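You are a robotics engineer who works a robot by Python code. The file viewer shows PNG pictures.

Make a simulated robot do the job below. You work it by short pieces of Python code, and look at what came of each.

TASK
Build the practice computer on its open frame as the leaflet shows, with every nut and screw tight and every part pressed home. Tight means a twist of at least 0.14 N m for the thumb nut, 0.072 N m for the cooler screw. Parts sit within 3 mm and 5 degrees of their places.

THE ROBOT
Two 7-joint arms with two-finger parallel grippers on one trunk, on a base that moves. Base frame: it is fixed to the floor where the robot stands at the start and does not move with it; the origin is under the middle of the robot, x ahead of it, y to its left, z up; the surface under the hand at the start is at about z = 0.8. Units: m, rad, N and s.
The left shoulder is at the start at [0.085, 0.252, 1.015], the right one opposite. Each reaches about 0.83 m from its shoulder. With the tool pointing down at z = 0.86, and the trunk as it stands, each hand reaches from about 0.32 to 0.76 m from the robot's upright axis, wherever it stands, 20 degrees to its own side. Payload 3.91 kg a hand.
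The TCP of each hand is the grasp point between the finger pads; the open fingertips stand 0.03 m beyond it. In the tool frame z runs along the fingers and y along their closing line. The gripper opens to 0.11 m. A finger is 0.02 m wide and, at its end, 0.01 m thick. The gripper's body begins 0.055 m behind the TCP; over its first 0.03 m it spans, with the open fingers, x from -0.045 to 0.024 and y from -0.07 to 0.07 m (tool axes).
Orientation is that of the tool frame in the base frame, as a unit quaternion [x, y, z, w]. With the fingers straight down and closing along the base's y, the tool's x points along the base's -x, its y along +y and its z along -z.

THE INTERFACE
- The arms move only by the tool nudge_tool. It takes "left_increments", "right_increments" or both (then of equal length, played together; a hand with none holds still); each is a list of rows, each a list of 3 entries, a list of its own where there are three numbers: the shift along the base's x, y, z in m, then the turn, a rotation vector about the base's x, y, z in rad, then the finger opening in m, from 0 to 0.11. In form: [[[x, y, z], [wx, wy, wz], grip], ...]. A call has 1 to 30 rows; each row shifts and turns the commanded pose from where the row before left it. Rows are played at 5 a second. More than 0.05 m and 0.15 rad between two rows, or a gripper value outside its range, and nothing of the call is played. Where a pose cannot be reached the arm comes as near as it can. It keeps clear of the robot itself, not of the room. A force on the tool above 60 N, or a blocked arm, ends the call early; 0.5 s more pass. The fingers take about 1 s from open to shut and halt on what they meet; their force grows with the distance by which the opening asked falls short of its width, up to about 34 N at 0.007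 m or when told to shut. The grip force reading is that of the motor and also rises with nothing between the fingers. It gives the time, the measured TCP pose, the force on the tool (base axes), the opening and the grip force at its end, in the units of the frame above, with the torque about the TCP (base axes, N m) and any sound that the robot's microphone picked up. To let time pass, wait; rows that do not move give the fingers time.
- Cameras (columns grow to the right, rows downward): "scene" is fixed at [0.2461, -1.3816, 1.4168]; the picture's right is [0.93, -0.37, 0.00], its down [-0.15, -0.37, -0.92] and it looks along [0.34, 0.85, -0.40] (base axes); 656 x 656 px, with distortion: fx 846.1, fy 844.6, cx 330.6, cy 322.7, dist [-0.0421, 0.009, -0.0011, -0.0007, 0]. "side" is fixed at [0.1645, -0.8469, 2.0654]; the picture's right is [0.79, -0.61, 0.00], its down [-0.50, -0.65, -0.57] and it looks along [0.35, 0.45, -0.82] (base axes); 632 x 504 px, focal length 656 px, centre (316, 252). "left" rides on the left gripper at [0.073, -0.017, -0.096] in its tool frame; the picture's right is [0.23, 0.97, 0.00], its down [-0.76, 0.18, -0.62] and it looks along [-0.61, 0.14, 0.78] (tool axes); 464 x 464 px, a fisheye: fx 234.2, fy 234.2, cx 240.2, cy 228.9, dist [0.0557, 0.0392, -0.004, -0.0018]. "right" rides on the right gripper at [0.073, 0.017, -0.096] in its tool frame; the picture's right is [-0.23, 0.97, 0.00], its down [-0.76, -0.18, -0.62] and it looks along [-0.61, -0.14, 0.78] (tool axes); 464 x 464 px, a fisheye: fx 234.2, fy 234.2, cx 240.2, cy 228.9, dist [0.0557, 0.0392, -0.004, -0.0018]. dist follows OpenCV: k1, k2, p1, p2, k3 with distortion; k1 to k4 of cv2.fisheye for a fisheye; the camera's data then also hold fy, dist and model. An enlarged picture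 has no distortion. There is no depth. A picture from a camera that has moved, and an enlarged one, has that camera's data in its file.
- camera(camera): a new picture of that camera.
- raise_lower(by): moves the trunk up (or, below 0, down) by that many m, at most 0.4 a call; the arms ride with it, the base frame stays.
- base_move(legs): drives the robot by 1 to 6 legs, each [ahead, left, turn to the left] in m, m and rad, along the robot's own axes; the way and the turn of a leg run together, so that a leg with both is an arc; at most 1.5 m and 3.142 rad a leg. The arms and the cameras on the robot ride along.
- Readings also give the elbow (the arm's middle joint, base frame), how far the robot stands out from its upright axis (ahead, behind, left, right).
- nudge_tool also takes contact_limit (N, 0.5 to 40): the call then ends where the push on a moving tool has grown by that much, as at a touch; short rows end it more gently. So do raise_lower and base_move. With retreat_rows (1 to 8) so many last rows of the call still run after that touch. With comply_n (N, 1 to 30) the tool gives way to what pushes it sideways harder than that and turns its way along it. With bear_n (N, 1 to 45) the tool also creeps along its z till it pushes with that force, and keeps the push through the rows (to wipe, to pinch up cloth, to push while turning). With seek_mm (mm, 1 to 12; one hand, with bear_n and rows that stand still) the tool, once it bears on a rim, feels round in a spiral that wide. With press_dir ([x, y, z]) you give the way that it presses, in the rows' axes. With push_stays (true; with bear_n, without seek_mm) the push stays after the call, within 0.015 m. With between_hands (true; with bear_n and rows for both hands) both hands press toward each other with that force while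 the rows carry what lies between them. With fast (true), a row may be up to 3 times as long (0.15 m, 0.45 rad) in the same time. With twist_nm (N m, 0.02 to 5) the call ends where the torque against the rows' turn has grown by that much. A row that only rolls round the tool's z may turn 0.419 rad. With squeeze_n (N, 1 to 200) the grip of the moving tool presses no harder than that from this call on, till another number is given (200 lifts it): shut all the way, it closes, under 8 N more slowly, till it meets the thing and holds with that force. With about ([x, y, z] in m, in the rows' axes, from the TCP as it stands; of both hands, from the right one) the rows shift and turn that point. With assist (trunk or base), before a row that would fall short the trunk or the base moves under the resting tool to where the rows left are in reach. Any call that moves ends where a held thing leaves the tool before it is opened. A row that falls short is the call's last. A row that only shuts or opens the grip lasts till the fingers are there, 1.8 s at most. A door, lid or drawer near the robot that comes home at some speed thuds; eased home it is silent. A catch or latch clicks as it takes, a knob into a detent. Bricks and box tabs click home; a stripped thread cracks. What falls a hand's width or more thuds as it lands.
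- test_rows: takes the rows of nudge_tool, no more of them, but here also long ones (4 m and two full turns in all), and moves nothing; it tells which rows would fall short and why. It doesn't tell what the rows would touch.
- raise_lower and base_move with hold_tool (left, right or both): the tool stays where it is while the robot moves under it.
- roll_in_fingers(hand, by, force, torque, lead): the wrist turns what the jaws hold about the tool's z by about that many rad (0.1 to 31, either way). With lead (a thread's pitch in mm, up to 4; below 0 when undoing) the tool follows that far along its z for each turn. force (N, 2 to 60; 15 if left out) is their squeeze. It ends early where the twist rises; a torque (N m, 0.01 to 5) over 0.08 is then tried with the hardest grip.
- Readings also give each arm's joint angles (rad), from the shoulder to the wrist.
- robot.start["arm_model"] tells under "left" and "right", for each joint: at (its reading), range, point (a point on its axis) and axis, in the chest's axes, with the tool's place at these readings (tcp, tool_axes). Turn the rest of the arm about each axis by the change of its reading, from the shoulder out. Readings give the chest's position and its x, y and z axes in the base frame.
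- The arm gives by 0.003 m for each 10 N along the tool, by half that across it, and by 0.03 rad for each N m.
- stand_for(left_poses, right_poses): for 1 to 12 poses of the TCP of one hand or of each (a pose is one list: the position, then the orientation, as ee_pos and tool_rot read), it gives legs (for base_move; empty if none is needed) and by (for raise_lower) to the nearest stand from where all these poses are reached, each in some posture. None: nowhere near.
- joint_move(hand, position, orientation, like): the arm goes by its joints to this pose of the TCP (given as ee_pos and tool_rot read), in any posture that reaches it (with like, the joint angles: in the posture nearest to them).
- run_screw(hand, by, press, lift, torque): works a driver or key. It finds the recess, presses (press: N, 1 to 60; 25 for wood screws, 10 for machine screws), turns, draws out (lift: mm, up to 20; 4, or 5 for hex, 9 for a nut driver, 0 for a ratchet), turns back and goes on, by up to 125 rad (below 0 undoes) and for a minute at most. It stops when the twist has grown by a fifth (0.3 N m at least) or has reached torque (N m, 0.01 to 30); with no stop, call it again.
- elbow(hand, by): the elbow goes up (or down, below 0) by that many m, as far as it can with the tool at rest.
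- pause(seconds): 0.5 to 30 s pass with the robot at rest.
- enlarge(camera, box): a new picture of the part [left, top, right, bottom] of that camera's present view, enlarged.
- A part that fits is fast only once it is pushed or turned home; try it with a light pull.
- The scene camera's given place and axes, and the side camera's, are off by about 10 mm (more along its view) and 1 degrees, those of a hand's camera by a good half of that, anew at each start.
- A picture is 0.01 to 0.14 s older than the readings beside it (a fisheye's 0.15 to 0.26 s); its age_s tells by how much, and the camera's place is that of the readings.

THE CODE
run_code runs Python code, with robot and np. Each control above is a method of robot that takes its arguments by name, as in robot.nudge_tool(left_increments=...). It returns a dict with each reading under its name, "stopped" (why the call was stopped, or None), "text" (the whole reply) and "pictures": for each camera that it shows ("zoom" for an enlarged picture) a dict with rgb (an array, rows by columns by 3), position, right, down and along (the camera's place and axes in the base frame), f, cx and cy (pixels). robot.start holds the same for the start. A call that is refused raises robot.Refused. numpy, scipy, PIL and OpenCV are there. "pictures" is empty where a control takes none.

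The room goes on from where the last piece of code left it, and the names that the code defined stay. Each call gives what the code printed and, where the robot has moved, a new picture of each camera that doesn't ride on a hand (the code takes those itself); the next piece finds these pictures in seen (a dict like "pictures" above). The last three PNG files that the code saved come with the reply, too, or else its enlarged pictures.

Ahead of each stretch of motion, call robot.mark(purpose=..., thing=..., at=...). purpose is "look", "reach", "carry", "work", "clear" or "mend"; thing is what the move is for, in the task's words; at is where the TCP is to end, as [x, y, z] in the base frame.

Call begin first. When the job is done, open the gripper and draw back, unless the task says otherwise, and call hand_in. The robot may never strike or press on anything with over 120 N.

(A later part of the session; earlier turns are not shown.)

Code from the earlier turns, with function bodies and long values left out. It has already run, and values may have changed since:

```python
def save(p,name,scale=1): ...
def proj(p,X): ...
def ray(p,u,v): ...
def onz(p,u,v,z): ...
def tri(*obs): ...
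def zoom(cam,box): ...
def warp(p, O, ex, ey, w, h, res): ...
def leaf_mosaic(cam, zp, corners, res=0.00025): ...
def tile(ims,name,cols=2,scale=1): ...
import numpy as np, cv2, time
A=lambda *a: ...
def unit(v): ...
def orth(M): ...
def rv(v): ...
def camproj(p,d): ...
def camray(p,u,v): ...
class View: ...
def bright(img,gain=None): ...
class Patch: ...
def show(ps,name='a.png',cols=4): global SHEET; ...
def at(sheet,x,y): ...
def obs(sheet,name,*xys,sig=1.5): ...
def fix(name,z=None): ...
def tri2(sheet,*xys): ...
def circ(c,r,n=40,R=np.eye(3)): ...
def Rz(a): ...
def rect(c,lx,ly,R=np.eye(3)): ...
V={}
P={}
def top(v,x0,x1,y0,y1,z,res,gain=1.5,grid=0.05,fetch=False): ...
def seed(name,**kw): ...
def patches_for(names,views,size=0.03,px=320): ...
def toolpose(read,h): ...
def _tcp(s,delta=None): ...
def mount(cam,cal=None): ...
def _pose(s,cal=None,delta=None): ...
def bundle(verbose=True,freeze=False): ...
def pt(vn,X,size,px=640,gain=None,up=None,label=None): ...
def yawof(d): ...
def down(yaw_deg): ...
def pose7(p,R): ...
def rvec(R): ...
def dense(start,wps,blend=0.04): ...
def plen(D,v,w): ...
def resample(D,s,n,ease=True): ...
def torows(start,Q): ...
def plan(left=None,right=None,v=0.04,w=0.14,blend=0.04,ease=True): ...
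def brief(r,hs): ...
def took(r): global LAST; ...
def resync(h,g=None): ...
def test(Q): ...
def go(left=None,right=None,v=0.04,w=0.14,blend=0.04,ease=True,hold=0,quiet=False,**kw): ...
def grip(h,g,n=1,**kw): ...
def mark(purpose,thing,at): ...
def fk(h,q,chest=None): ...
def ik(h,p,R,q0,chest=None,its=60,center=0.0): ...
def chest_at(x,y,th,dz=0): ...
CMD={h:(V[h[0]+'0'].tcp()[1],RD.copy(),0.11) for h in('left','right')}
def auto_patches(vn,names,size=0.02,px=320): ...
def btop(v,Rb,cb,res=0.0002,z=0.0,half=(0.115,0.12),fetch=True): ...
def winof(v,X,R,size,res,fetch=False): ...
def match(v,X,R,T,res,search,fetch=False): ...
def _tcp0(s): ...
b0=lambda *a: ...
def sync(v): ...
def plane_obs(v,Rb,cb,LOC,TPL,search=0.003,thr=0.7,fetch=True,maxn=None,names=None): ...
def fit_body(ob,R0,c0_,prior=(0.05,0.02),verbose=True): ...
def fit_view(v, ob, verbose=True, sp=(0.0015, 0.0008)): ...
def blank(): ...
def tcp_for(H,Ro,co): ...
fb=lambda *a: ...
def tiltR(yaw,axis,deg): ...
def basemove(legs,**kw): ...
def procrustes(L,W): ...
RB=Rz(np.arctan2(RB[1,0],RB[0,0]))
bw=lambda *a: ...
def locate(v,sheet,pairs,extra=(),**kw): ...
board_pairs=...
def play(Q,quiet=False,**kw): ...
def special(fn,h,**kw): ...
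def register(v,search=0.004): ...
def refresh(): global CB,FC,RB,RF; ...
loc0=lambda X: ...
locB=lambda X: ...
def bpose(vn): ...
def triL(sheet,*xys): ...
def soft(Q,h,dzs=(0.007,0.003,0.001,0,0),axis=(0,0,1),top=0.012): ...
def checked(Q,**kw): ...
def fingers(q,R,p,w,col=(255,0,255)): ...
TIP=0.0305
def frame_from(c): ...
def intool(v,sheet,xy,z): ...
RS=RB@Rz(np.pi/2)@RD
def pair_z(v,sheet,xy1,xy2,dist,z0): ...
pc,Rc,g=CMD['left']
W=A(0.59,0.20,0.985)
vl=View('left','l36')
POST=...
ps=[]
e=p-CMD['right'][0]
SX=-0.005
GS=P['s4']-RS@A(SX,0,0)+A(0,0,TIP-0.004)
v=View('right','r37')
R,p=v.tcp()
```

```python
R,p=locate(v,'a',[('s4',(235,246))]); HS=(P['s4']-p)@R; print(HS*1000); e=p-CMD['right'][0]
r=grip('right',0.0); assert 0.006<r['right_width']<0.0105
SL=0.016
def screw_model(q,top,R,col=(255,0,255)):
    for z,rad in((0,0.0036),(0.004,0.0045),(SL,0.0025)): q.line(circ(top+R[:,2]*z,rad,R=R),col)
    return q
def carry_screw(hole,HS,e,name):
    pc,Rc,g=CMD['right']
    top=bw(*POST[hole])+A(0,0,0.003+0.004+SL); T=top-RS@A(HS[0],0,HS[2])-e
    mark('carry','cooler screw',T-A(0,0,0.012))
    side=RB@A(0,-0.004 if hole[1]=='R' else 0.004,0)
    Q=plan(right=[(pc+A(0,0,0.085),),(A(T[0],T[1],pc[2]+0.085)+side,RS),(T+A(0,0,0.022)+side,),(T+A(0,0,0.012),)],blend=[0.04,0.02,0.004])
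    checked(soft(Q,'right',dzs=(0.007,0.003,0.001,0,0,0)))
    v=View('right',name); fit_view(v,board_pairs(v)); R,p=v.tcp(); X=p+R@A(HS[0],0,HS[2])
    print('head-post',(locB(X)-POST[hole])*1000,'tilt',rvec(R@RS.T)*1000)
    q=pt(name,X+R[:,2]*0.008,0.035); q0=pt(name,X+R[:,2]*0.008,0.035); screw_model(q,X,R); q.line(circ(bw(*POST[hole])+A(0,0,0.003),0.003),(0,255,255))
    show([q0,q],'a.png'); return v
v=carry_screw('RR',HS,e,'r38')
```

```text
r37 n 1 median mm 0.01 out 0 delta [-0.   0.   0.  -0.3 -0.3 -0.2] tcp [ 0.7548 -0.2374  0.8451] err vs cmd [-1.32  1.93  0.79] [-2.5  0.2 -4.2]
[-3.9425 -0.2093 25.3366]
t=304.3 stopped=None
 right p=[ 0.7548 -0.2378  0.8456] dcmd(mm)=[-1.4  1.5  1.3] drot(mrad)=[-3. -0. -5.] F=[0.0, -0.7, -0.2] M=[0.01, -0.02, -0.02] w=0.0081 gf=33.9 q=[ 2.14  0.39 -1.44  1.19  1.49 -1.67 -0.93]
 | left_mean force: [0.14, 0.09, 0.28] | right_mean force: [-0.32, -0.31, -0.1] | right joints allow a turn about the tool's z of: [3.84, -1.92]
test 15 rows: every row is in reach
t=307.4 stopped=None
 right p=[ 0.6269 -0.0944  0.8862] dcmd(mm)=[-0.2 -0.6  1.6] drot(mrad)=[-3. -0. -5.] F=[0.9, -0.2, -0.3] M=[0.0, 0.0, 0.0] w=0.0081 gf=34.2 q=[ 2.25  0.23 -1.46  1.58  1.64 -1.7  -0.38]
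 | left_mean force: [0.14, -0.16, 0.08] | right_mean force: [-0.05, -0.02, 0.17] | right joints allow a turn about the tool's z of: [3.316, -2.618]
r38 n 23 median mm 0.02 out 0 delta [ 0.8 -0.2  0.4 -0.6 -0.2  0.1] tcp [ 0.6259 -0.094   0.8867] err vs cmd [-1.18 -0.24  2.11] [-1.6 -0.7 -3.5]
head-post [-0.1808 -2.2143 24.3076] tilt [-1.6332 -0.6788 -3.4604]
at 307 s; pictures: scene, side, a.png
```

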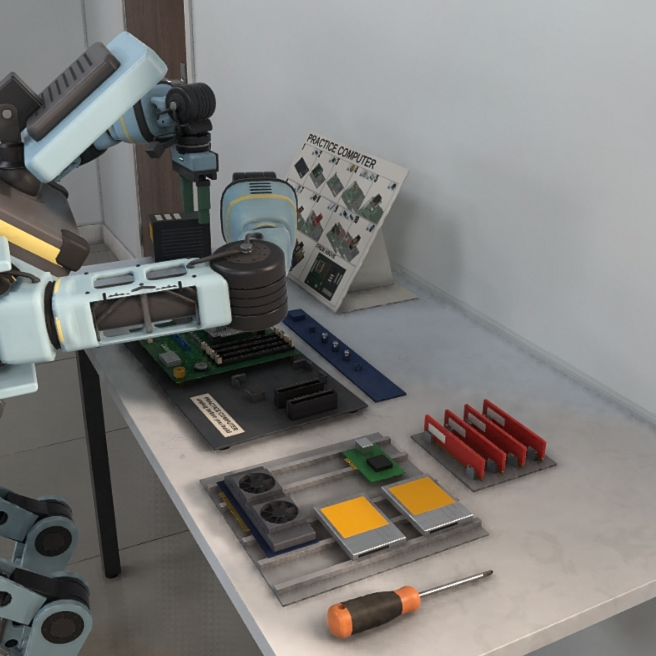

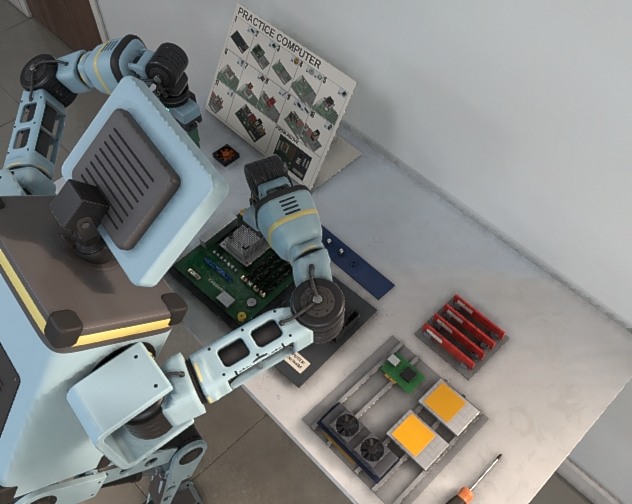

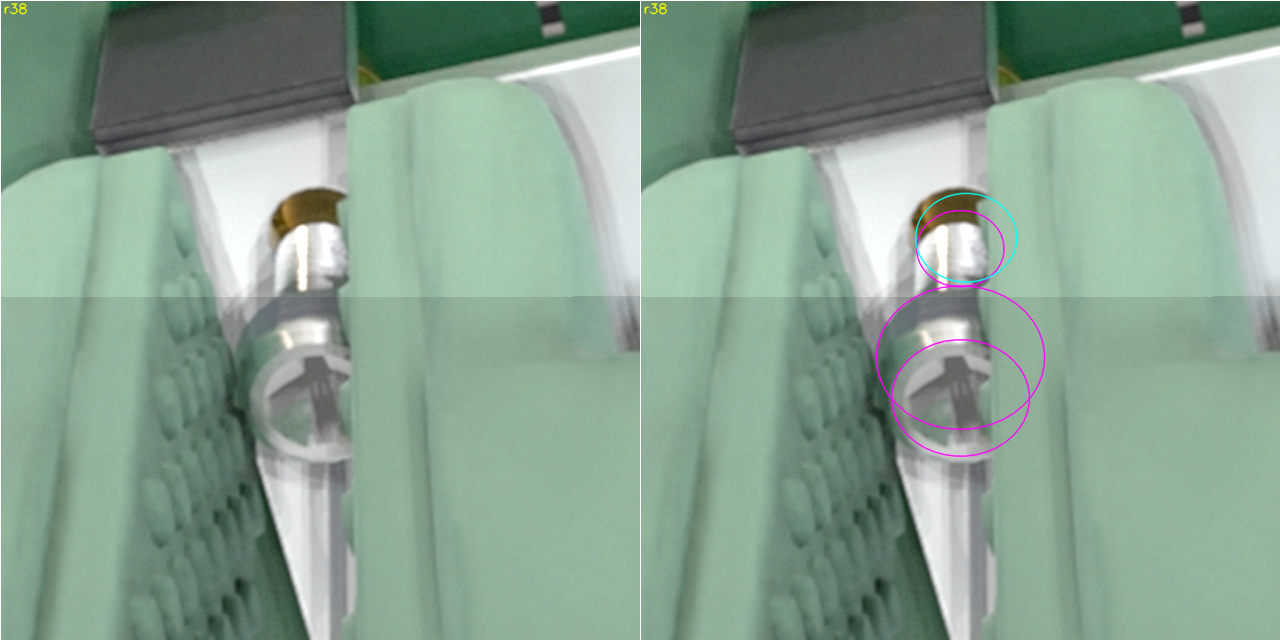

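```python
def set_screw(v,hole,HS,name,dx=-0.0003):
    R,p=v.tcp(); X=p+R@A(HS[0]+dx,0,HS[2]+SL); cor=RB@((POST[hole]+A(-0.0001,-0.0001,0)-locB(X))*A(1,1,0)); print(cor)
    pc,Rc,g=CMD['right']
    r=go(right=[(pc+cor+A(0,0,-0.002),),(pc+cor+A(0,0,-0.018),)],v=0.0025,blend=0.0005,contact_limit=4)
    v=View('right',name); fit_view(v,board_pairs(v)); R,p=v.tcp(); X=p+R@A(HS[0]+dx,0,HS[2]); print('head-post',(locB(X)-POST[hole])*1000)
    q=pt(name,X+R[:,2]*0.008,0.035); q0=pt(name,X+R[:,2]*0.008,0.035); screw_model(q,X,R); q.line(circ(bw(*POST[hole])+A(0,0,0.003),0.003),(0,255,255))
    show([q0,q],'a.png'); return v
v=set_screw(v,'RR',HS,'r39')
```

```text
[-0.0002  0.0018  0.    ]
t=309.7 stopped=stopped in row 9 (right hand): the force on the tool changed by as much as was asked; the commanded pose now lies on the row's line, as far along as the tool got
 right p=[ 0.626  -0.0927  0.872 ] dcmd(mm)=[-0.9 -0.7 -0.6] drot(mrad)=[-4.  1. -5.] F=[-1.1, -2.7, 0.6] M=[-0.05, 0.05, 0.01] w=0.0081 gf=34.0 q=[ 2.23  0.23 -1.48  1.58  1.61 -1.68 -0.37]
 | right joints allow a turn about the tool's z of: [3.316, -2.618] | stopped in row 9 (right hand): the force on the tool changed by as much as was asked; the commanded pose now lies on the row's line, as far along as the tool got
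r39 n 20 median mm 0.03 out 0 delta [ 0.1 -0.1  0.5 -0.4 -0.  -0. ] tcp [ 0.6259 -0.092   0.8729] err vs cmd [-0.97 -0.07  0.34] [-4.   0.7 -4.2]
head-post [ 0.0911  0.0141 10.5484]
at 310 s; pictures: scene, side, a.png
```

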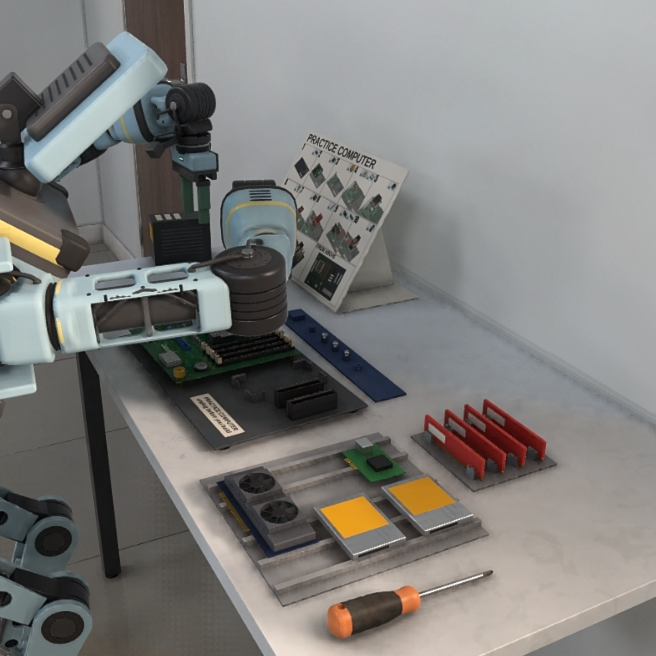

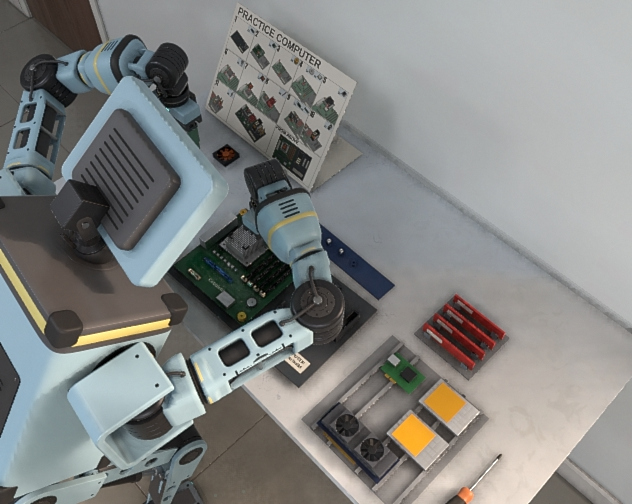

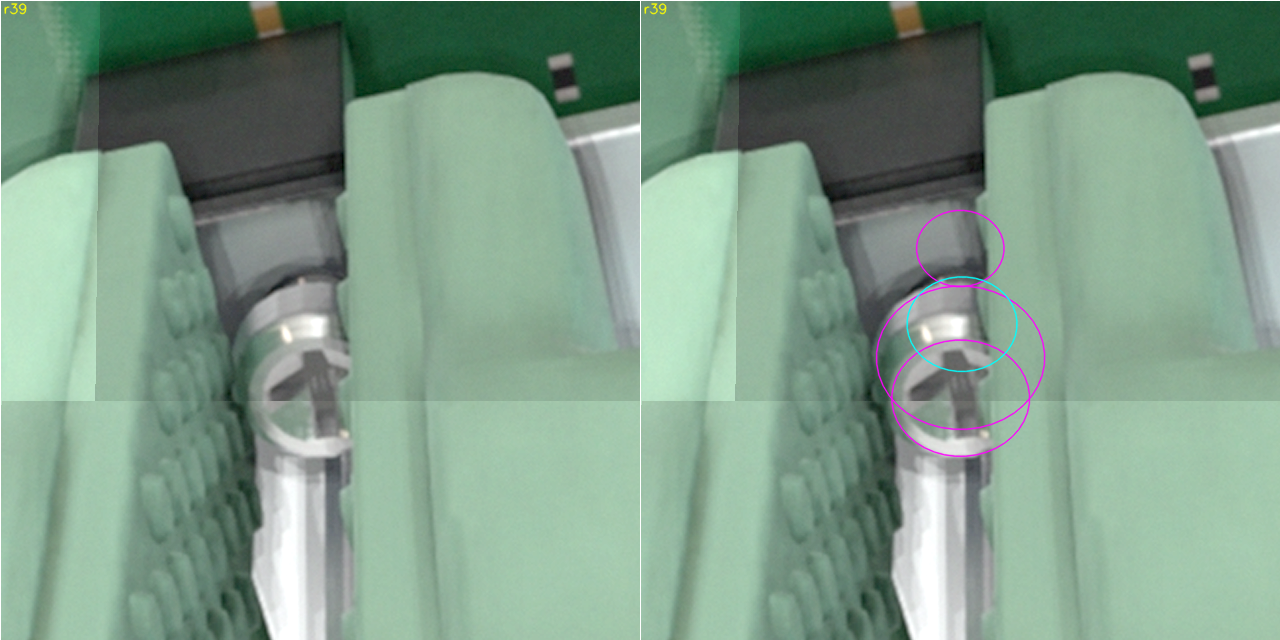

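```python
def patch_match(v,X,T,size,px,search=0.004):
    n=T.shape[0]; res=size/px; m=n+2*int(search/res); q=v.patch(X,m*res,m)
    f=lambda a: (lambda g: cv2.GaussianBlur(g,(0,0),1.5)-cv2.GaussianBlur(g,(0,0),25))(cv2.cvtColor(a,cv2.COLOR_RGB2GRAY).astype(np.float32))
    S=cv2.matchTemplate(f(q.raw),f(T),cv2.TM_CCOEFF_NORMED); j,i=np.unravel_index(np.argmax(S),S.shape)
    u,w=i+n/2,j+n/2; cv2.drawMarker(q.img,(int(u),int(w)),(255,0,255),0,9); return q,q.dir(u,w),float(S[j,i])
TS=V['r37'].patch(P['s4'],0.012,192).raw
def leave_and_pick(s,SX,tag):
    pc,Rc,g=CMD['right']; e=V[LV[0]].tcp()[1]-pc; e[2]=0.001
    mark('clear','cooler screw',pc+A(0,0,0.06))
    play({'right':[(pc,Rc,0.015)]*2},quiet=True)
    GS=P[s]-RS@A(SX,0,0)+A(0,0,TIP-0.004)
    mark('reach','cooler screw',GS)
    Q=plan(right=[(pc+A(0,0,0.058),),(A(GS[0],GS[1],pc[2]+0.058)-e,RS,0.018),(GS-e+A(0,0,0.012+0.012),)],blend=[0.015,0.04])
    checked(soft(Q,'right',dzs=(0.007,0.003,0.001,0,0)))
    v=View('right','r%da'%tag); q1,d,sc=patch_match(v,P[s],TS,0.012,192); print('score',sc); assert sc>0.55
    fit_view(v,[(P[s],d)]); e=v.tcp()[1]-CMD['right'][0]
    go(right=[(GS-e,)],v=0.005,hold=2)
    v=View('right','r%db'%tag); q2,d,sc=patch_match(v,P[s],TS,0.012,192); print('score',sc); assert sc>0.55
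    fit_view(v,[(P[s],d)]); R,p=v.tcp(); HS=(P[s]-p)@R; print('HS',HS*1000); show([q1,q2],'b.png')
    assert abs(HS[0]-SX)<0.0018 and abs(HS[1])<0.0015 and 0.024<HS[2]<0.028
    r=grip('right',0.0); assert 0.006<r['right_width']<0.0105
    return HS,p-CMD['right'][0]
LV=['r39']
HS,e=leave_and_pick('s3',-0.005,40)
v=carry_screw('FR',HS,e*A(1,0.3,1),'r41')
```

```text
test 14 rows: every row is in reach
t=313.4 stopped=None
 right p=[ 0.7522 -0.1962  0.8574] dcmd(mm)=[0.3 2.6 0.1] drot(mrad)=[-4.  1. -2.] F=[-0.6, -0.1, 0.1] M=[0.0, 0.02, 0.0] w=0.0179 gf=0.1 q=[ 2.2   0.3  -1.48  1.15  1.54 -1.67 -0.88]
 | right joints allow a turn about the tool's z of: [3.84, -2.094]
score 0.789490818977356
r40a n 1 median mm 0.01 out 0 delta [ 0.   0.1  0.  -1.   0.1  0. ] tcp [ 0.7511 -0.1969  0.8582] err vs cmd [-0.81  1.94  0.9 ] [-4.3  1.8 -2.6]
t=314.7 stopped=None
 right p=[ 0.7501 -0.1995  0.8445] dcmd(mm)=[-1.7  1.3 -0.9] drot(mrad)=[-4.  1. -5.] F=[-1.0, 0.5, 0.3] M=[0.0, 0.02, -0.01] w=0.0179 gf=0.1 q=[ 2.18  0.31 -1.48  1.16  1.53 -1.65 -0.88]
 | left_mean force: [-0.04, 0.16, 0.08] | right_mean force: [0.26, 0.15, 0.28] | right joints allow a turn about the tool's z of: [3.84, -2.094]
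score 0.9821573495864868
r40b n 1 median mm 0.01 out 0 delta [ 0.   0.   0.  -0.3  0.3  0.2] tcp [ 0.751  -0.1999  0.845 ] err vs cmd [-0.79  0.93 -0.34] [-3.6  1.7 -3.8]
HS [-6.0854 -0.1729 25.2389]
t=315.3 stopped=None
 right p=[ 0.7501 -0.1996  0.8445] dcmd(mm)=[-1.7  1.2 -0.9] drot(mrad)=[-4.  1. -5.] F=[0.0, -0.8, 0.0] M=[0.01, -0.02, 0.05] w=0.0081 gf=34.3 q=[ 2.18  0.31 -1.48  1.16  1.53 -1.65 -0.88]
 | left_mean force: [0.04, 0.19, -0.22] | right_mean force: [-0.01, 0.22, -0.12] | right joints allow a turn about the tool's z of: [3.84, -2.094]
test 16 rows: every row is in reach
t=318.6 stopped=None
 right p=[ 0.552  -0.1042  0.8856] dcmd(mm)=[-0.9  2.1 -0. ] drot(mrad)=[-4.  1. -2.] F=[0.8, -1.1, -0.2] M=[-0.01, 0.01, 0.03] w=0.0081 gf=34.0 q=[ 2.24  0.31 -1.44  1.88  1.67 -1.7  -0.14]
 | left_mean force: [-0.55, -0.12, 0.11] | right_mean force: [0.23, 0.18, 0.0] | right joints allow a turn about the tool's z of: [3.142, -2.793]
r41 n 28 median mm 0.06 out 0 delta [-0.5 -0.3 -0.7 -0.1  0.1  0.2] tcp [ 0.5515 -0.1045  0.8858] err vs cmd [-1.34  1.8   0.19] [-4.4  1.2 -2.9]
head-post [-0.3314  1.4844 23.5067] tilt [-4.4115  1.1542 -2.8505]
at 319 s; pictures: scene, side, b.png, a.png
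```

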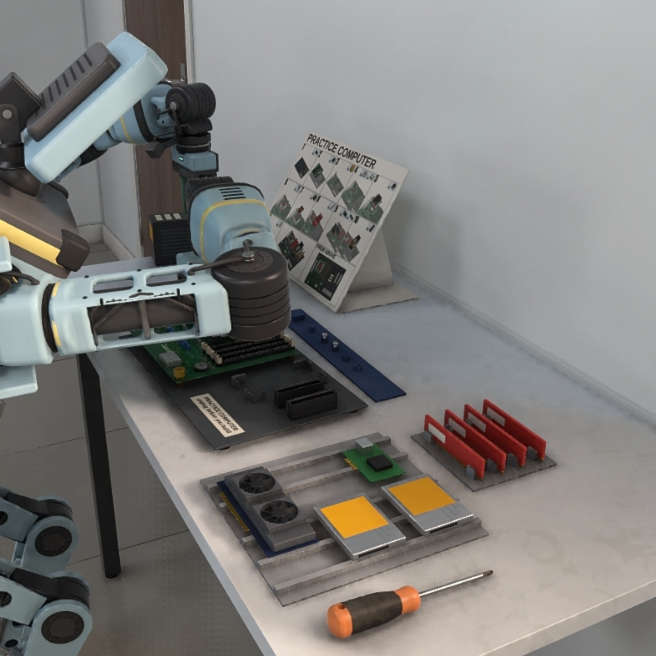

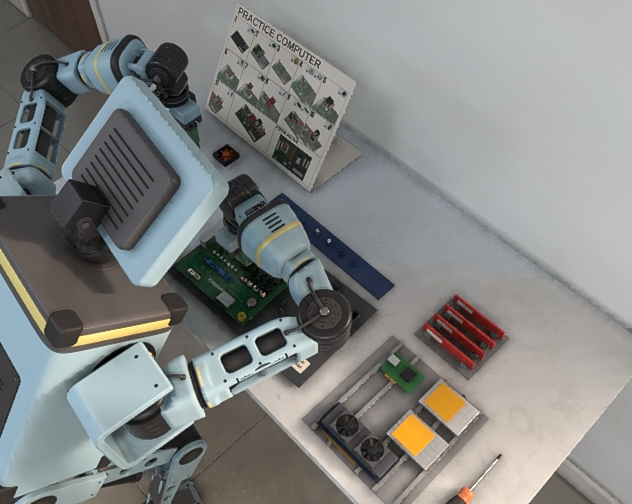

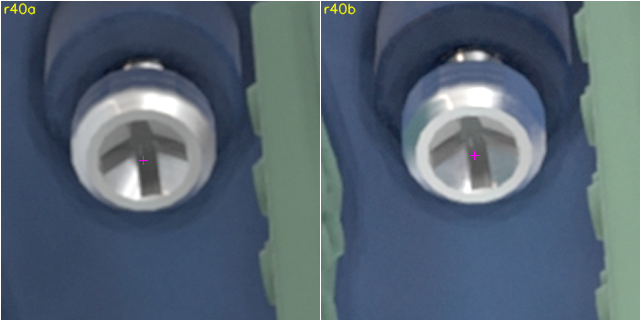

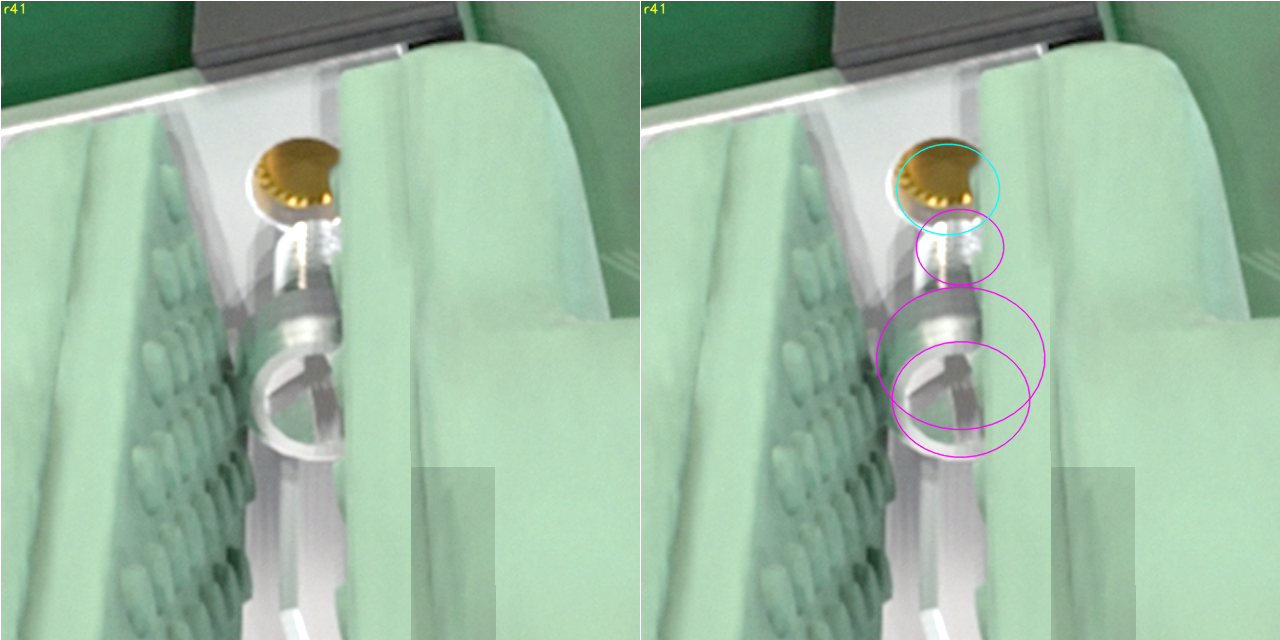

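```python
v=set_screw(v,'FR',HS,'r42')
```

```text
[ 0.0005 -0.0018  0.    ]
t=321.0 stopped=stopped in row 9 (right hand): the force on the tool changed by as much as was asked; the commanded pose now lies on the row's line, as far along as the tool got
 right p=[ 0.5529 -0.1062  0.8719] dcmd(mm)=[-0.5  1.8 -0.1] drot(mrad)=[-3.  5. -1.] F=[-2.6, 1.3, -0.3] M=[0.06, 0.1, 0.02] w=0.0081 gf=34.2 q=[ 2.22  0.31 -1.46  1.89  1.65 -1.68 -0.15]
 | right joints allow a turn about the tool's z of: [3.142, -2.793] | stopped in row 9 (right hand): the force on the tool changed by as much as was asked; the commanded pose now lies on the row's line, as far along as the tool got
r42 n 27 median mm 0.04 out 0 delta [ 1.2 -0.2 -0.4 -0.5  0.2  0.3] tcp [ 0.5522 -0.106   0.8729] err vs cmd [-1.22  1.97  0.88] [-1.9  4.9 -1.8]
head-post [-0.0108  0.1949 10.5995]
at 321 s; pictures: scene, side, a.png
```

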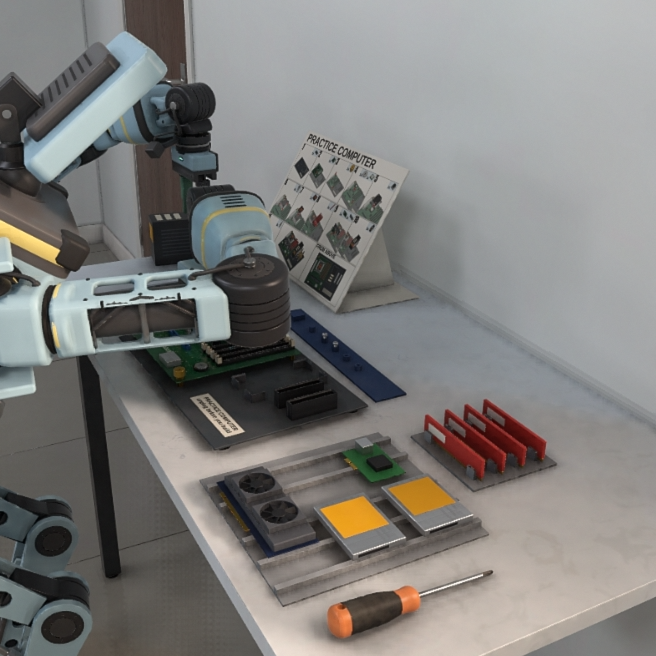

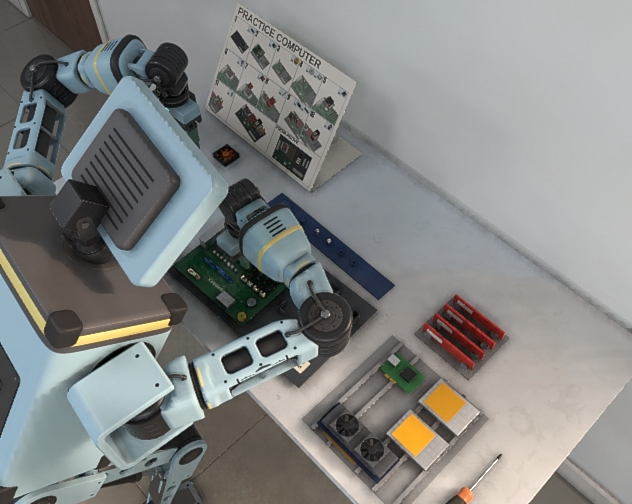

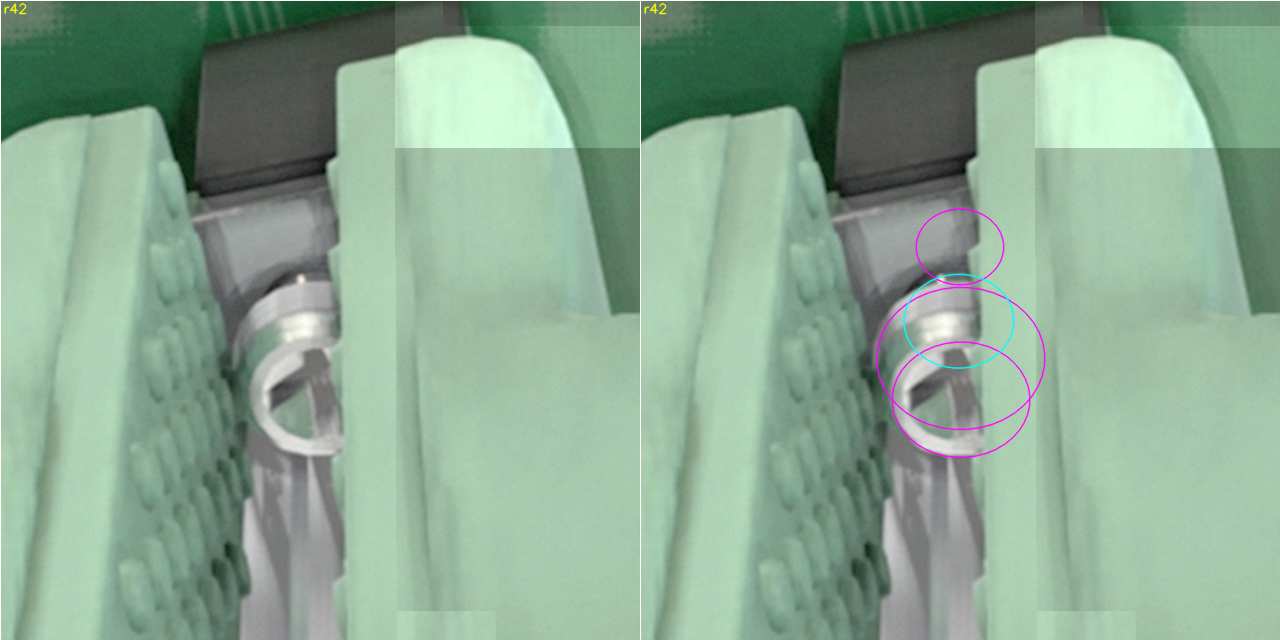

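```python
LV=['r42']
def carry_screw(hole,HS,e,name):
    pc,Rc,g=CMD['right']
    top=bw(*POST[hole])+A(0,0,0.003+0.004+SL); T=top-RS@A(HS[0],0,HS[2])-e
    mark('carry','cooler screw',T-A(0,0,0.012))
    side=RB@A(0,0.003,0)
    Q=plan(right=[(pc+A(0,0,0.095),),(A(T[0],T[1],pc[2]+0.095)+side,RS),(T+A(0,0,0.022)+side*0.5,),(T+A(0,0,0.012),)],blend=[0.04,0.02,0.004])
    checked(soft(Q,'right',dzs=(0.007,0.003,0.001,0,0,0)))
    v=View('right',name); fit_view(v,board_pairs(v)); R,p=v.tcp(); X=p+R@A(HS[0],0,HS[2])
    print('head-post',(locB(X)-POST[hole])*1000,'tilt',rvec(R@RS.T)*1000)
    q=pt(name,X+R[:,2]*0.008,0.035,480); screw_model(q,X,R); q.line(circ(bw(*POST[hole])+A(0,0,0.003),0.003),(0,255,255))
    vl=View('left','l'+name[1:]); q2=pt(vl.name,X+R[:,2]*0.012,0.04,480)
    show([pt(name,X+R[:,2]*0.008,0.035,480),q,q2],'a.png'); return v
HS,e=leave_and_pick('s2',0.005,43)
v=carry_screw('RL',HS,A(-0.001,0.001,0.0005),'r44')
```

```text
test 15 rows: every row is in reach
t=324.8 stopped=None
 right p=[ 0.7449 -0.1503  0.8555] dcmd(mm)=[-1.5  0.7 -1.5] drot(mrad)=[-3.  3. -5.] F=[0.6, -0.5, -0.3] M=[-0.01, 0.0, 0.0] w=0.0179 gf=0.2 q=[ 2.21  0.2  -1.5   1.1   1.56 -1.66 -0.82]
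 | right joints allow a turn about the tool's z of: [3.84, -2.094]
score 0.7387981414794922
r43a n 1 median mm 0.01 out 0 delta [-0.   0.  -0.  -0.1 -0.4 -0.2] tcp [ 0.745  -0.1507  0.8561] err vs cmd [-1.4   0.37 -0.94] [-2.7  2.5 -3.3]
t=325.9 stopped=None
 right p=[ 0.7459 -0.1482  0.8463] dcmd(mm)=[-0.7  1.2 -0.6] drot(mrad)=[-3.  3. -5.] F=[-0.2, -0.3, 0.0] M=[0.02, 0.0, 0.03] w=0.0179 gf=0.1 q=[ 2.2   0.19 -1.5   1.1   1.55 -1.64 -0.82]
 | left_mean force: [-0.06, -0.21, 0.47] | right_mean force: [0.28, -0.13, 0.27] | right joints allow a turn about the tool's z of: [3.84, -2.094]
score 0.783441424369812
r43b n 1 median mm 0.02 out 0 delta [-0.   0.  -0.  -0.3 -0.7 -0.3] tcp [ 0.7454 -0.1481  0.8462] err vs cmd [-1.15  1.31 -0.7 ] [-3.1  3.  -3.3]
HS [ 5.8191  0.2859 26.7523]
t=326.5 stopped=None
 right p=[ 0.7458 -0.1481  0.8464] dcmd(mm)=[-0.8  1.3 -0.5] drot(mrad)=[-3.  3. -5.] F=[0.2, 0.1, 0.0] M=[0.02, 0.03, 0.01] w=0.0078 gf=33.8 q=[ 2.2   0.19 -1.5   1.1   1.55 -1.64 -0.82]
 | left_mean force: [0.09, 0.07, -0.27] | right_mean force: [-0.08, 0.35, 0.04] | right joints allow a turn about the tool's z of: [3.84, -2.094]
test 16 rows: every row is in reach
t=329.8 stopped=None
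 right p=[ 0.6119 -0.0078  0.8848] dcmd(mm)=[-1.3  1.4 -1.5] drot(mrad)=[-2.  1. -5.] F=[-0.4, -0.3, -0.7] M=[0.03, 0.01, -0.01] w=0.0077 gf=33.8 q=[ 2.24 -0.01 -1.45  1.39  1.61 -1.7  -0.32]
 | left_mean force: [0.55, 0.09, 0.21] | right_mean force: [-0.03, -0.33, -0.6] | right joints allow a turn about the tool's z of: [3.316, -2.618]
r44 n 9 median mm 0.04 out 0 delta [-0.2  0.3  0.1 -0.1 -0.2  1.1] tcp [ 0.6119 -0.0081  0.8869] err vs cmd [-1.26  1.14  0.65] [-1.7  1.8 -4.7]
head-post [-0.3143  0.147  23.16  ] tilt [-1.6522  1.8074 -4.6885]
at 330 s; pictures: scene, side, b.png, a.png
```

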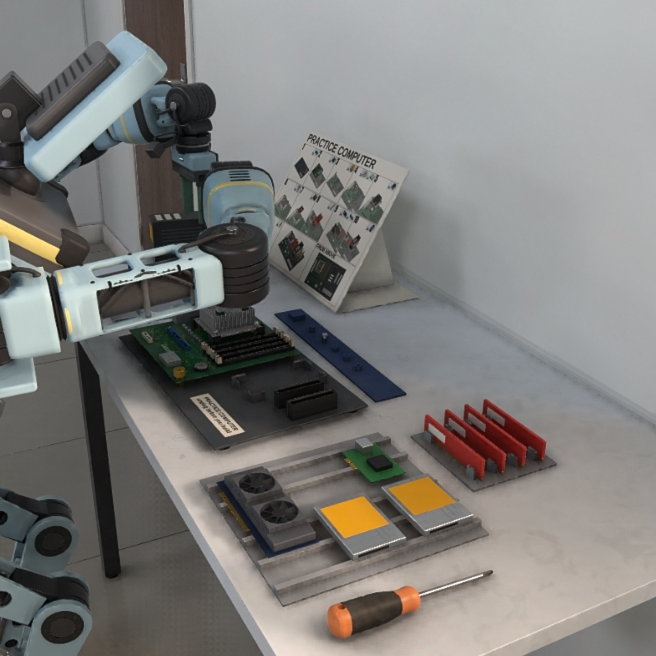

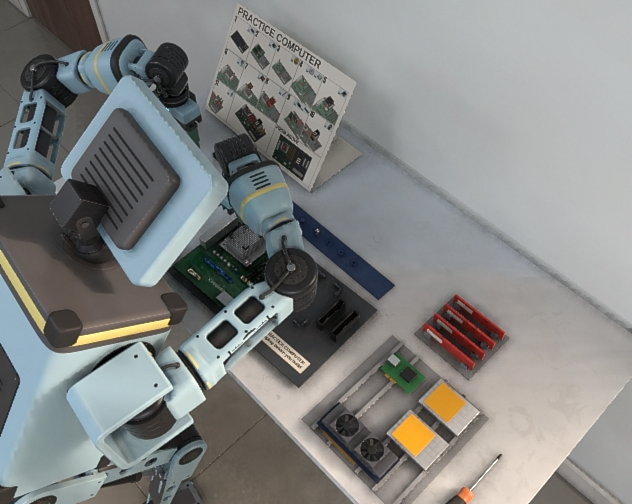

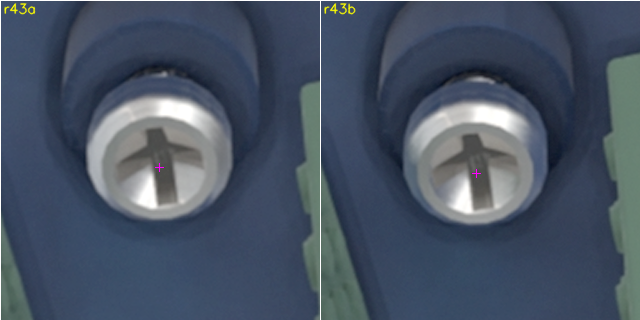

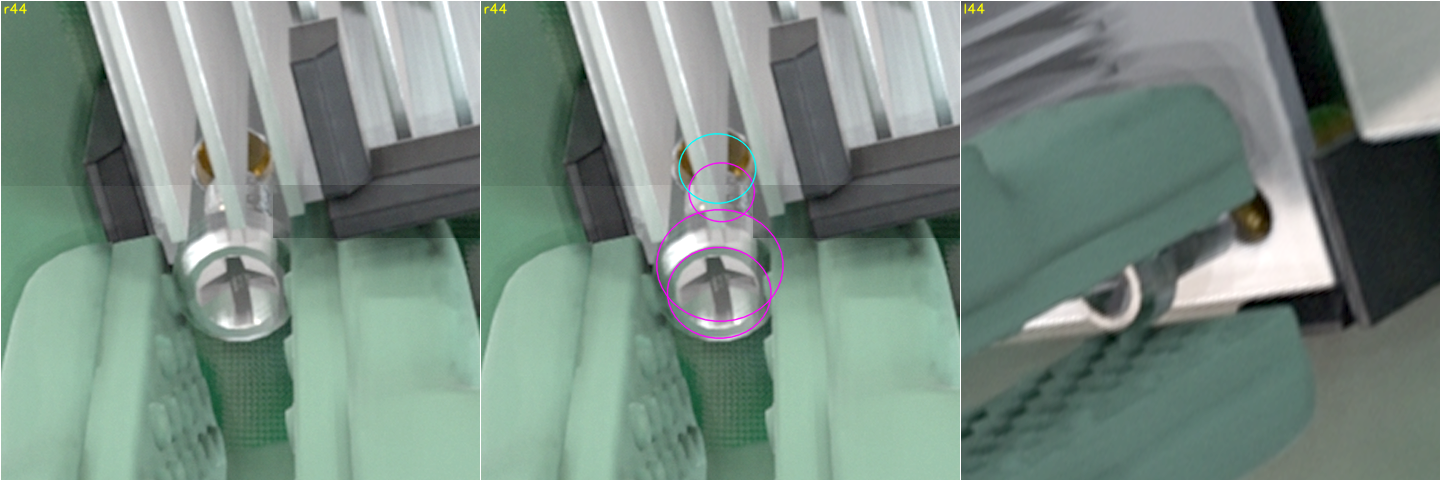

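```python
v=set_screw(v,'RL',HS,'r45',dx=-0.0002)
```

```text
[ 0.0003 -0.0004  0.    ]
t=331.9 stopped=stopped in row 8 (right hand): the force on the tool changed by as much as was asked; the commanded pose now lies on the row's line, as far along as the tool got
 right p=[ 0.6134 -0.0075  0.8744] dcmd(mm)=[-0.1  2.1  0.3] drot(mrad)=[-0.  3. -5.] F=[-0.7, 0.2, 0.2] M=[0.01, -0.01, -0.02] w=0.0077 gf=34.3 q=[ 2.22 -0.   -1.46  1.4   1.59 -1.68 -0.32]
 | right joints allow a turn about the tool's z of: [3.316, -2.618] | stopped in row 8 (right hand): the force on the tool changed by as much as was asked; the commanded pose now lies on the row's line, as far along as the tool got
r45 n 8 median mm 0.02 out 0 delta [ 0.3  0.1  0.6 -0.4 -0.3  0. ] tcp [ 0.6125 -0.0082  0.8742] err vs cmd [-1.    1.38  0.09] [ 2.1  3.4 -4. ]
head-post [ 0.1988  0.2179 10.3752]
at 332 s; pictures: scene, side, a.png
```

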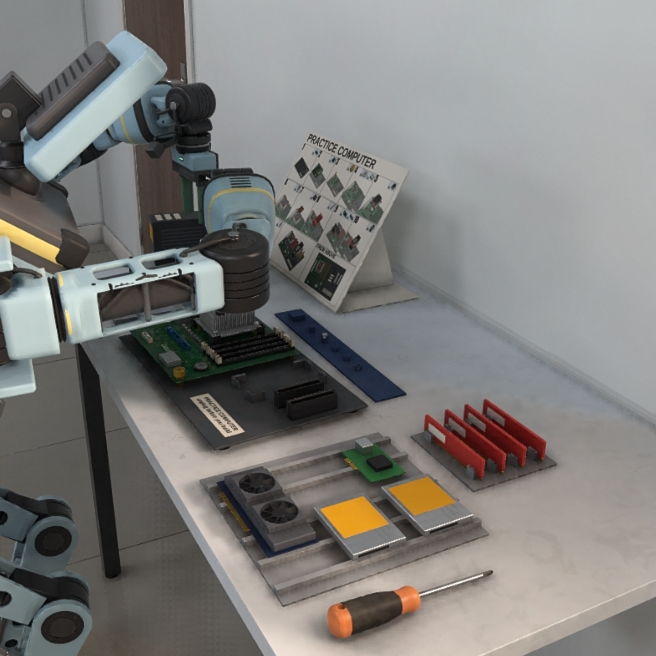

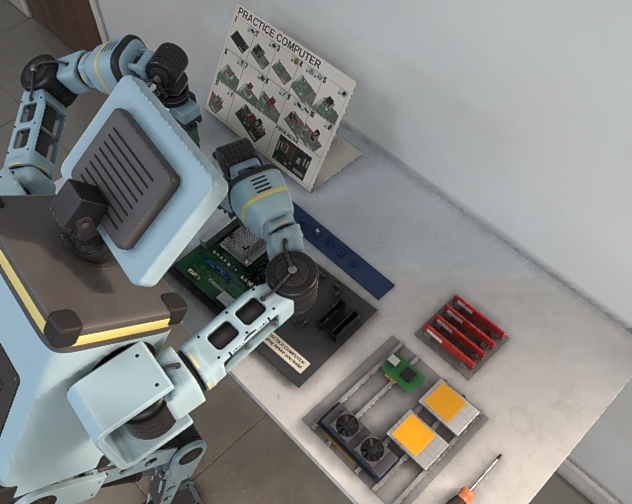

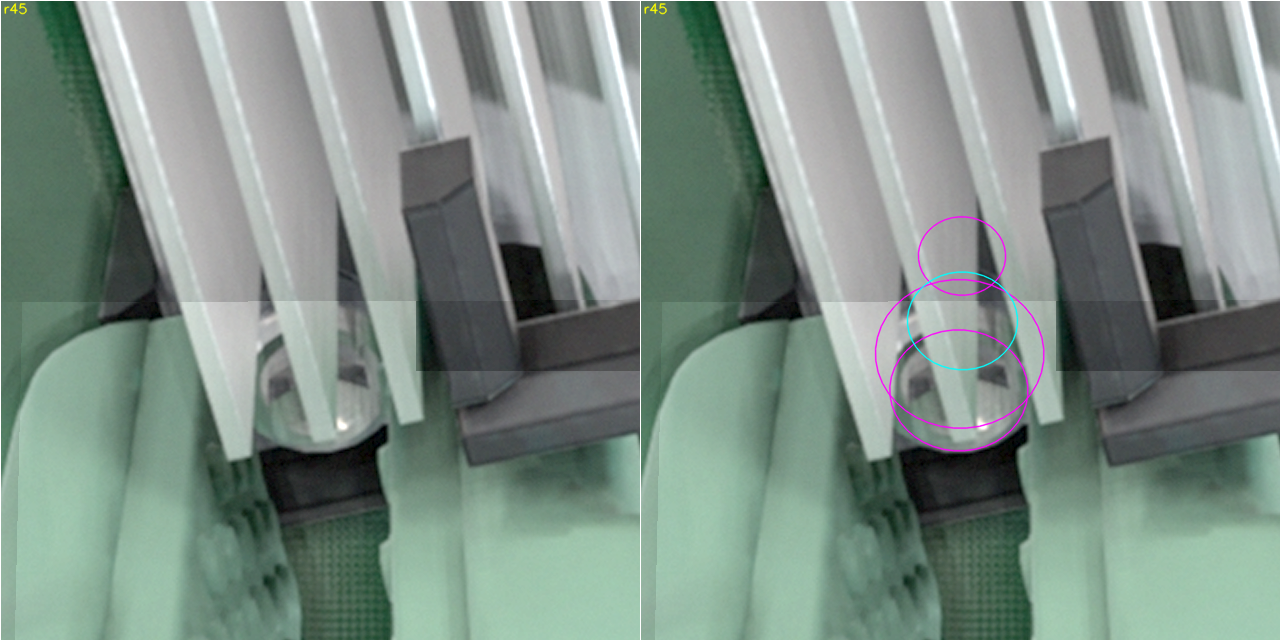

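```python
LV=['r45']
HS,e=leave_and_pick('s1',0.005,46)
v=carry_screw('FL',HS,A(-0.001,0.0013,0.0005),'r47')
```

```text
test 14 rows: every row is in reach
t=335.8 stopped=None
 right p=[ 0.7409 -0.11    0.8574] dcmd(mm)=[-1.   0.8  0.3] drot(mrad)=[-2. -6. -5.] F=[-0.2, 0.2, -0.3] M=[-0.02, -0.02, -0.03] w=0.0179 gf=0.0 q=[ 2.18  0.1  -1.47  1.04  1.52 -1.66 -0.79]
 | right joints allow a turn about the tool's z of: [3.84, -2.094]
score 0.7470920085906982
r46a n 1 median mm 0.02 out 0 delta [-0.1  0.1 -0.  -1.  -0.8 -0.4] tcp [ 0.7402 -0.1108  0.8573] err vs cmd [-1.64 -0.01  0.22] [-1.3 -5.5 -4.3]
t=336.9 stopped=None
 right p=[ 0.7412 -0.1081  0.846 ] dcmd(mm)=[-1.3  1.3  0.1] drot(mrad)=[-2. -6. -5.] F=[0.2, 0.0, -0.5] M=[0.0, -0.02, -0.03] w=0.0179 gf=0.1 q=[ 2.17  0.09 -1.48  1.04  1.51 -1.64 -0.79]
 | left_mean force: [0.2, -0.06, -0.25] | right_mean force: [0.17, 0.51, 0.39] | right joints allow a turn about the tool's z of: [3.84, -2.094]
score 0.7803954482078552
r46b n 1 median mm 0.01 out 0 delta [-0.   0.  -0.  -0.5 -0.2 -0.1] tcp [ 0.7404 -0.1085  0.8463] err vs cmd [-2.11  0.96  0.36] [-1.3 -5.9 -4.6]
HS [ 5.9686 -0.1859 26.6623]
t=337.5 stopped=None
 right p=[ 0.7412 -0.1082  0.846 ] dcmd(mm)=[-1.3  1.2  0.1] drot(mrad)=[-2. -6. -5.] F=[-0.7, 0.9, 0.6] M=[-0.01, 0.01, -0.04] w=0.0079 gf=34.0 q=[ 2.17  0.1  -1.48  1.04  1.51 -1.64 -0.79]
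 | left_mean force: [-0.15, -0.49, 0.66] | right_mean force: [-0.13, -0.04, -0.1] | right joints allow a turn about the tool's z of: [3.84, -2.094]
test 17 rows: every row is in reach
t=341.0 stopped=None
 right p=[ 0.5394 -0.0207  0.886 ] dcmd(mm)=[ 0.3  0.7 -0.2] drot(mrad)=[-6. -0. -2.] F=[-0.2, 0.0, -0.1] M=[0.01, 0.0, 0.0] w=0.0079 gf=33.4 q=[ 2.29  0.06 -1.49  1.7   1.69 -1.65 -0.08]
 | left_mean force: [0.01, 0.01, -0.22] | right_mean force: [0.02, -0.15, -0.2] | right joints allow a turn about the tool's z of: [3.142, -2.793]
r47 n 18 median mm 0.03 out 0 delta [-0.1  0.  -0.9 -0.9  0.1 -0.6] tcp [ 0.5386 -0.0205  0.8862] err vs cmd [-0.59  0.88 -0.01] [-5.2 -1.1 -3.7]
head-post [ 0.3207 -0.6197 22.5237] tilt [-5.1658 -1.1094 -3.7417]
at 341 s; pictures: scene, side, b.png, a.png
```

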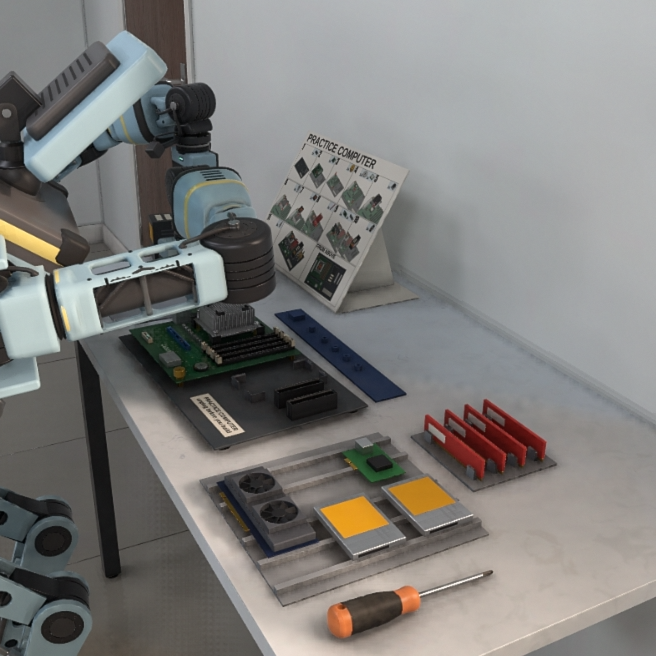

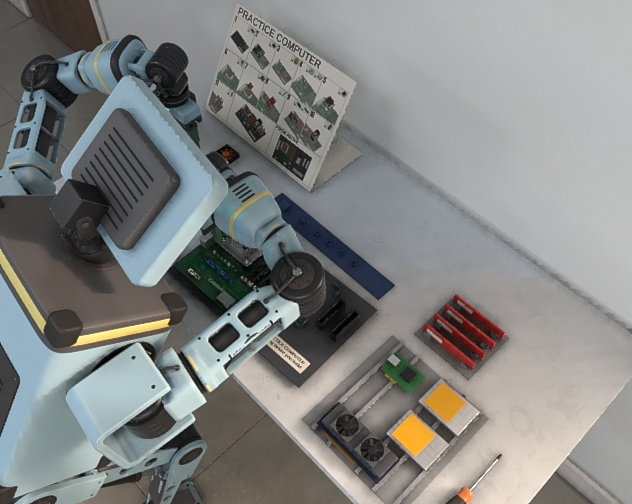

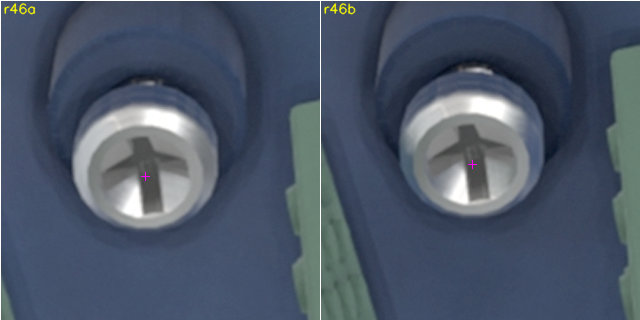

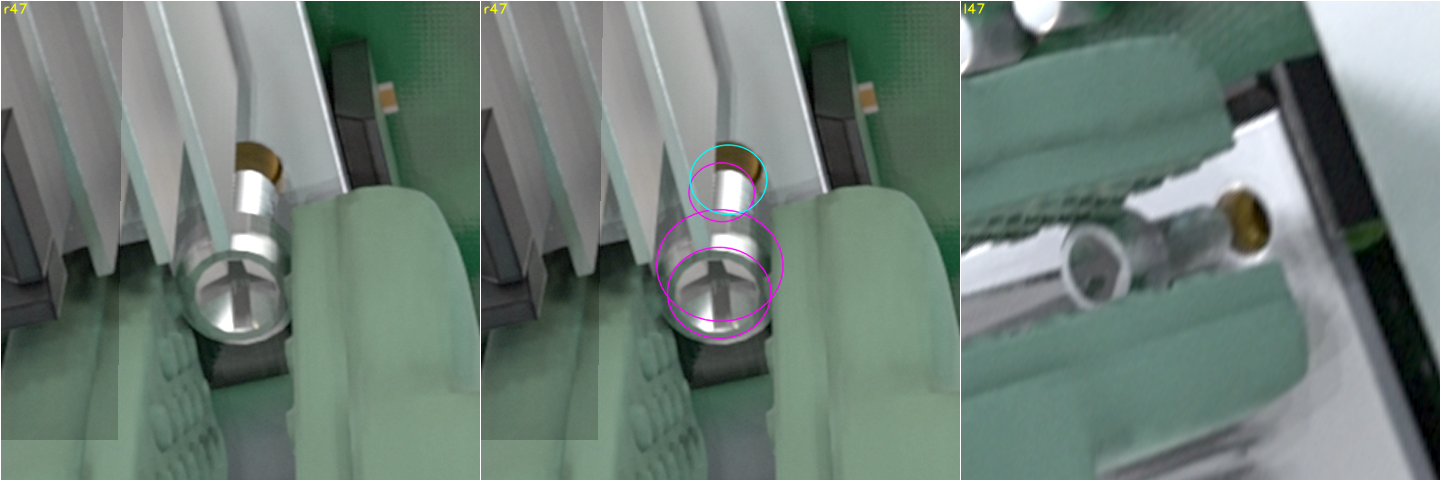

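```python
v=set_screw(v,'FL',HS,'r48',dx=-0.0003)
c=View('scene','c48'); d=View('side','d48')
X=A(0.585,-0.765,0.815)
show([pt('c48',X,0.24,800),pt('d48',X,0.24,800),pt('r5',X,0.24,800),pt('r0',X,0.24,800)],'b.png',2)
```

```text
[-0.0005  0.0002  0.    ]
t=343.2 stopped=stopped in row 9 (right hand): the force on the tool changed by as much as was asked; the commanded pose now lies on the row's line, as far along as the tool got
 right p=[ 0.5383 -0.0194  0.8732] dcmd(mm)=[-0.4  1.7 -0.6] drot(mrad)=[-5. -3. -2.] F=[1.0, -0.5, 0.4] M=[0.02, -0.05, 0.01] w=0.0079 gf=34.1 q=[ 2.27  0.06 -1.51  1.71  1.66 -1.63 -0.07]
 | right joints allow a turn about the tool's z of: [3.142, -2.793] | stopped in row 9 (right hand): the force on the tool changed by as much as was asked; the commanded pose now lies on the row's line, as far along as the tool got
r48 n 20 median mm 0.04 out 0 delta [-0.3 -0.   0.4 -1.  -0.1  0.1] tcp [ 0.5381 -0.0198  0.874 ] err vs cmd [-0.54  1.31  0.14] [-5.3 -3.5 -3.6]
head-post [ 0.0742  0.3897 10.3181]
at 343 s; pictures: scene, side, a.png, b.png
```

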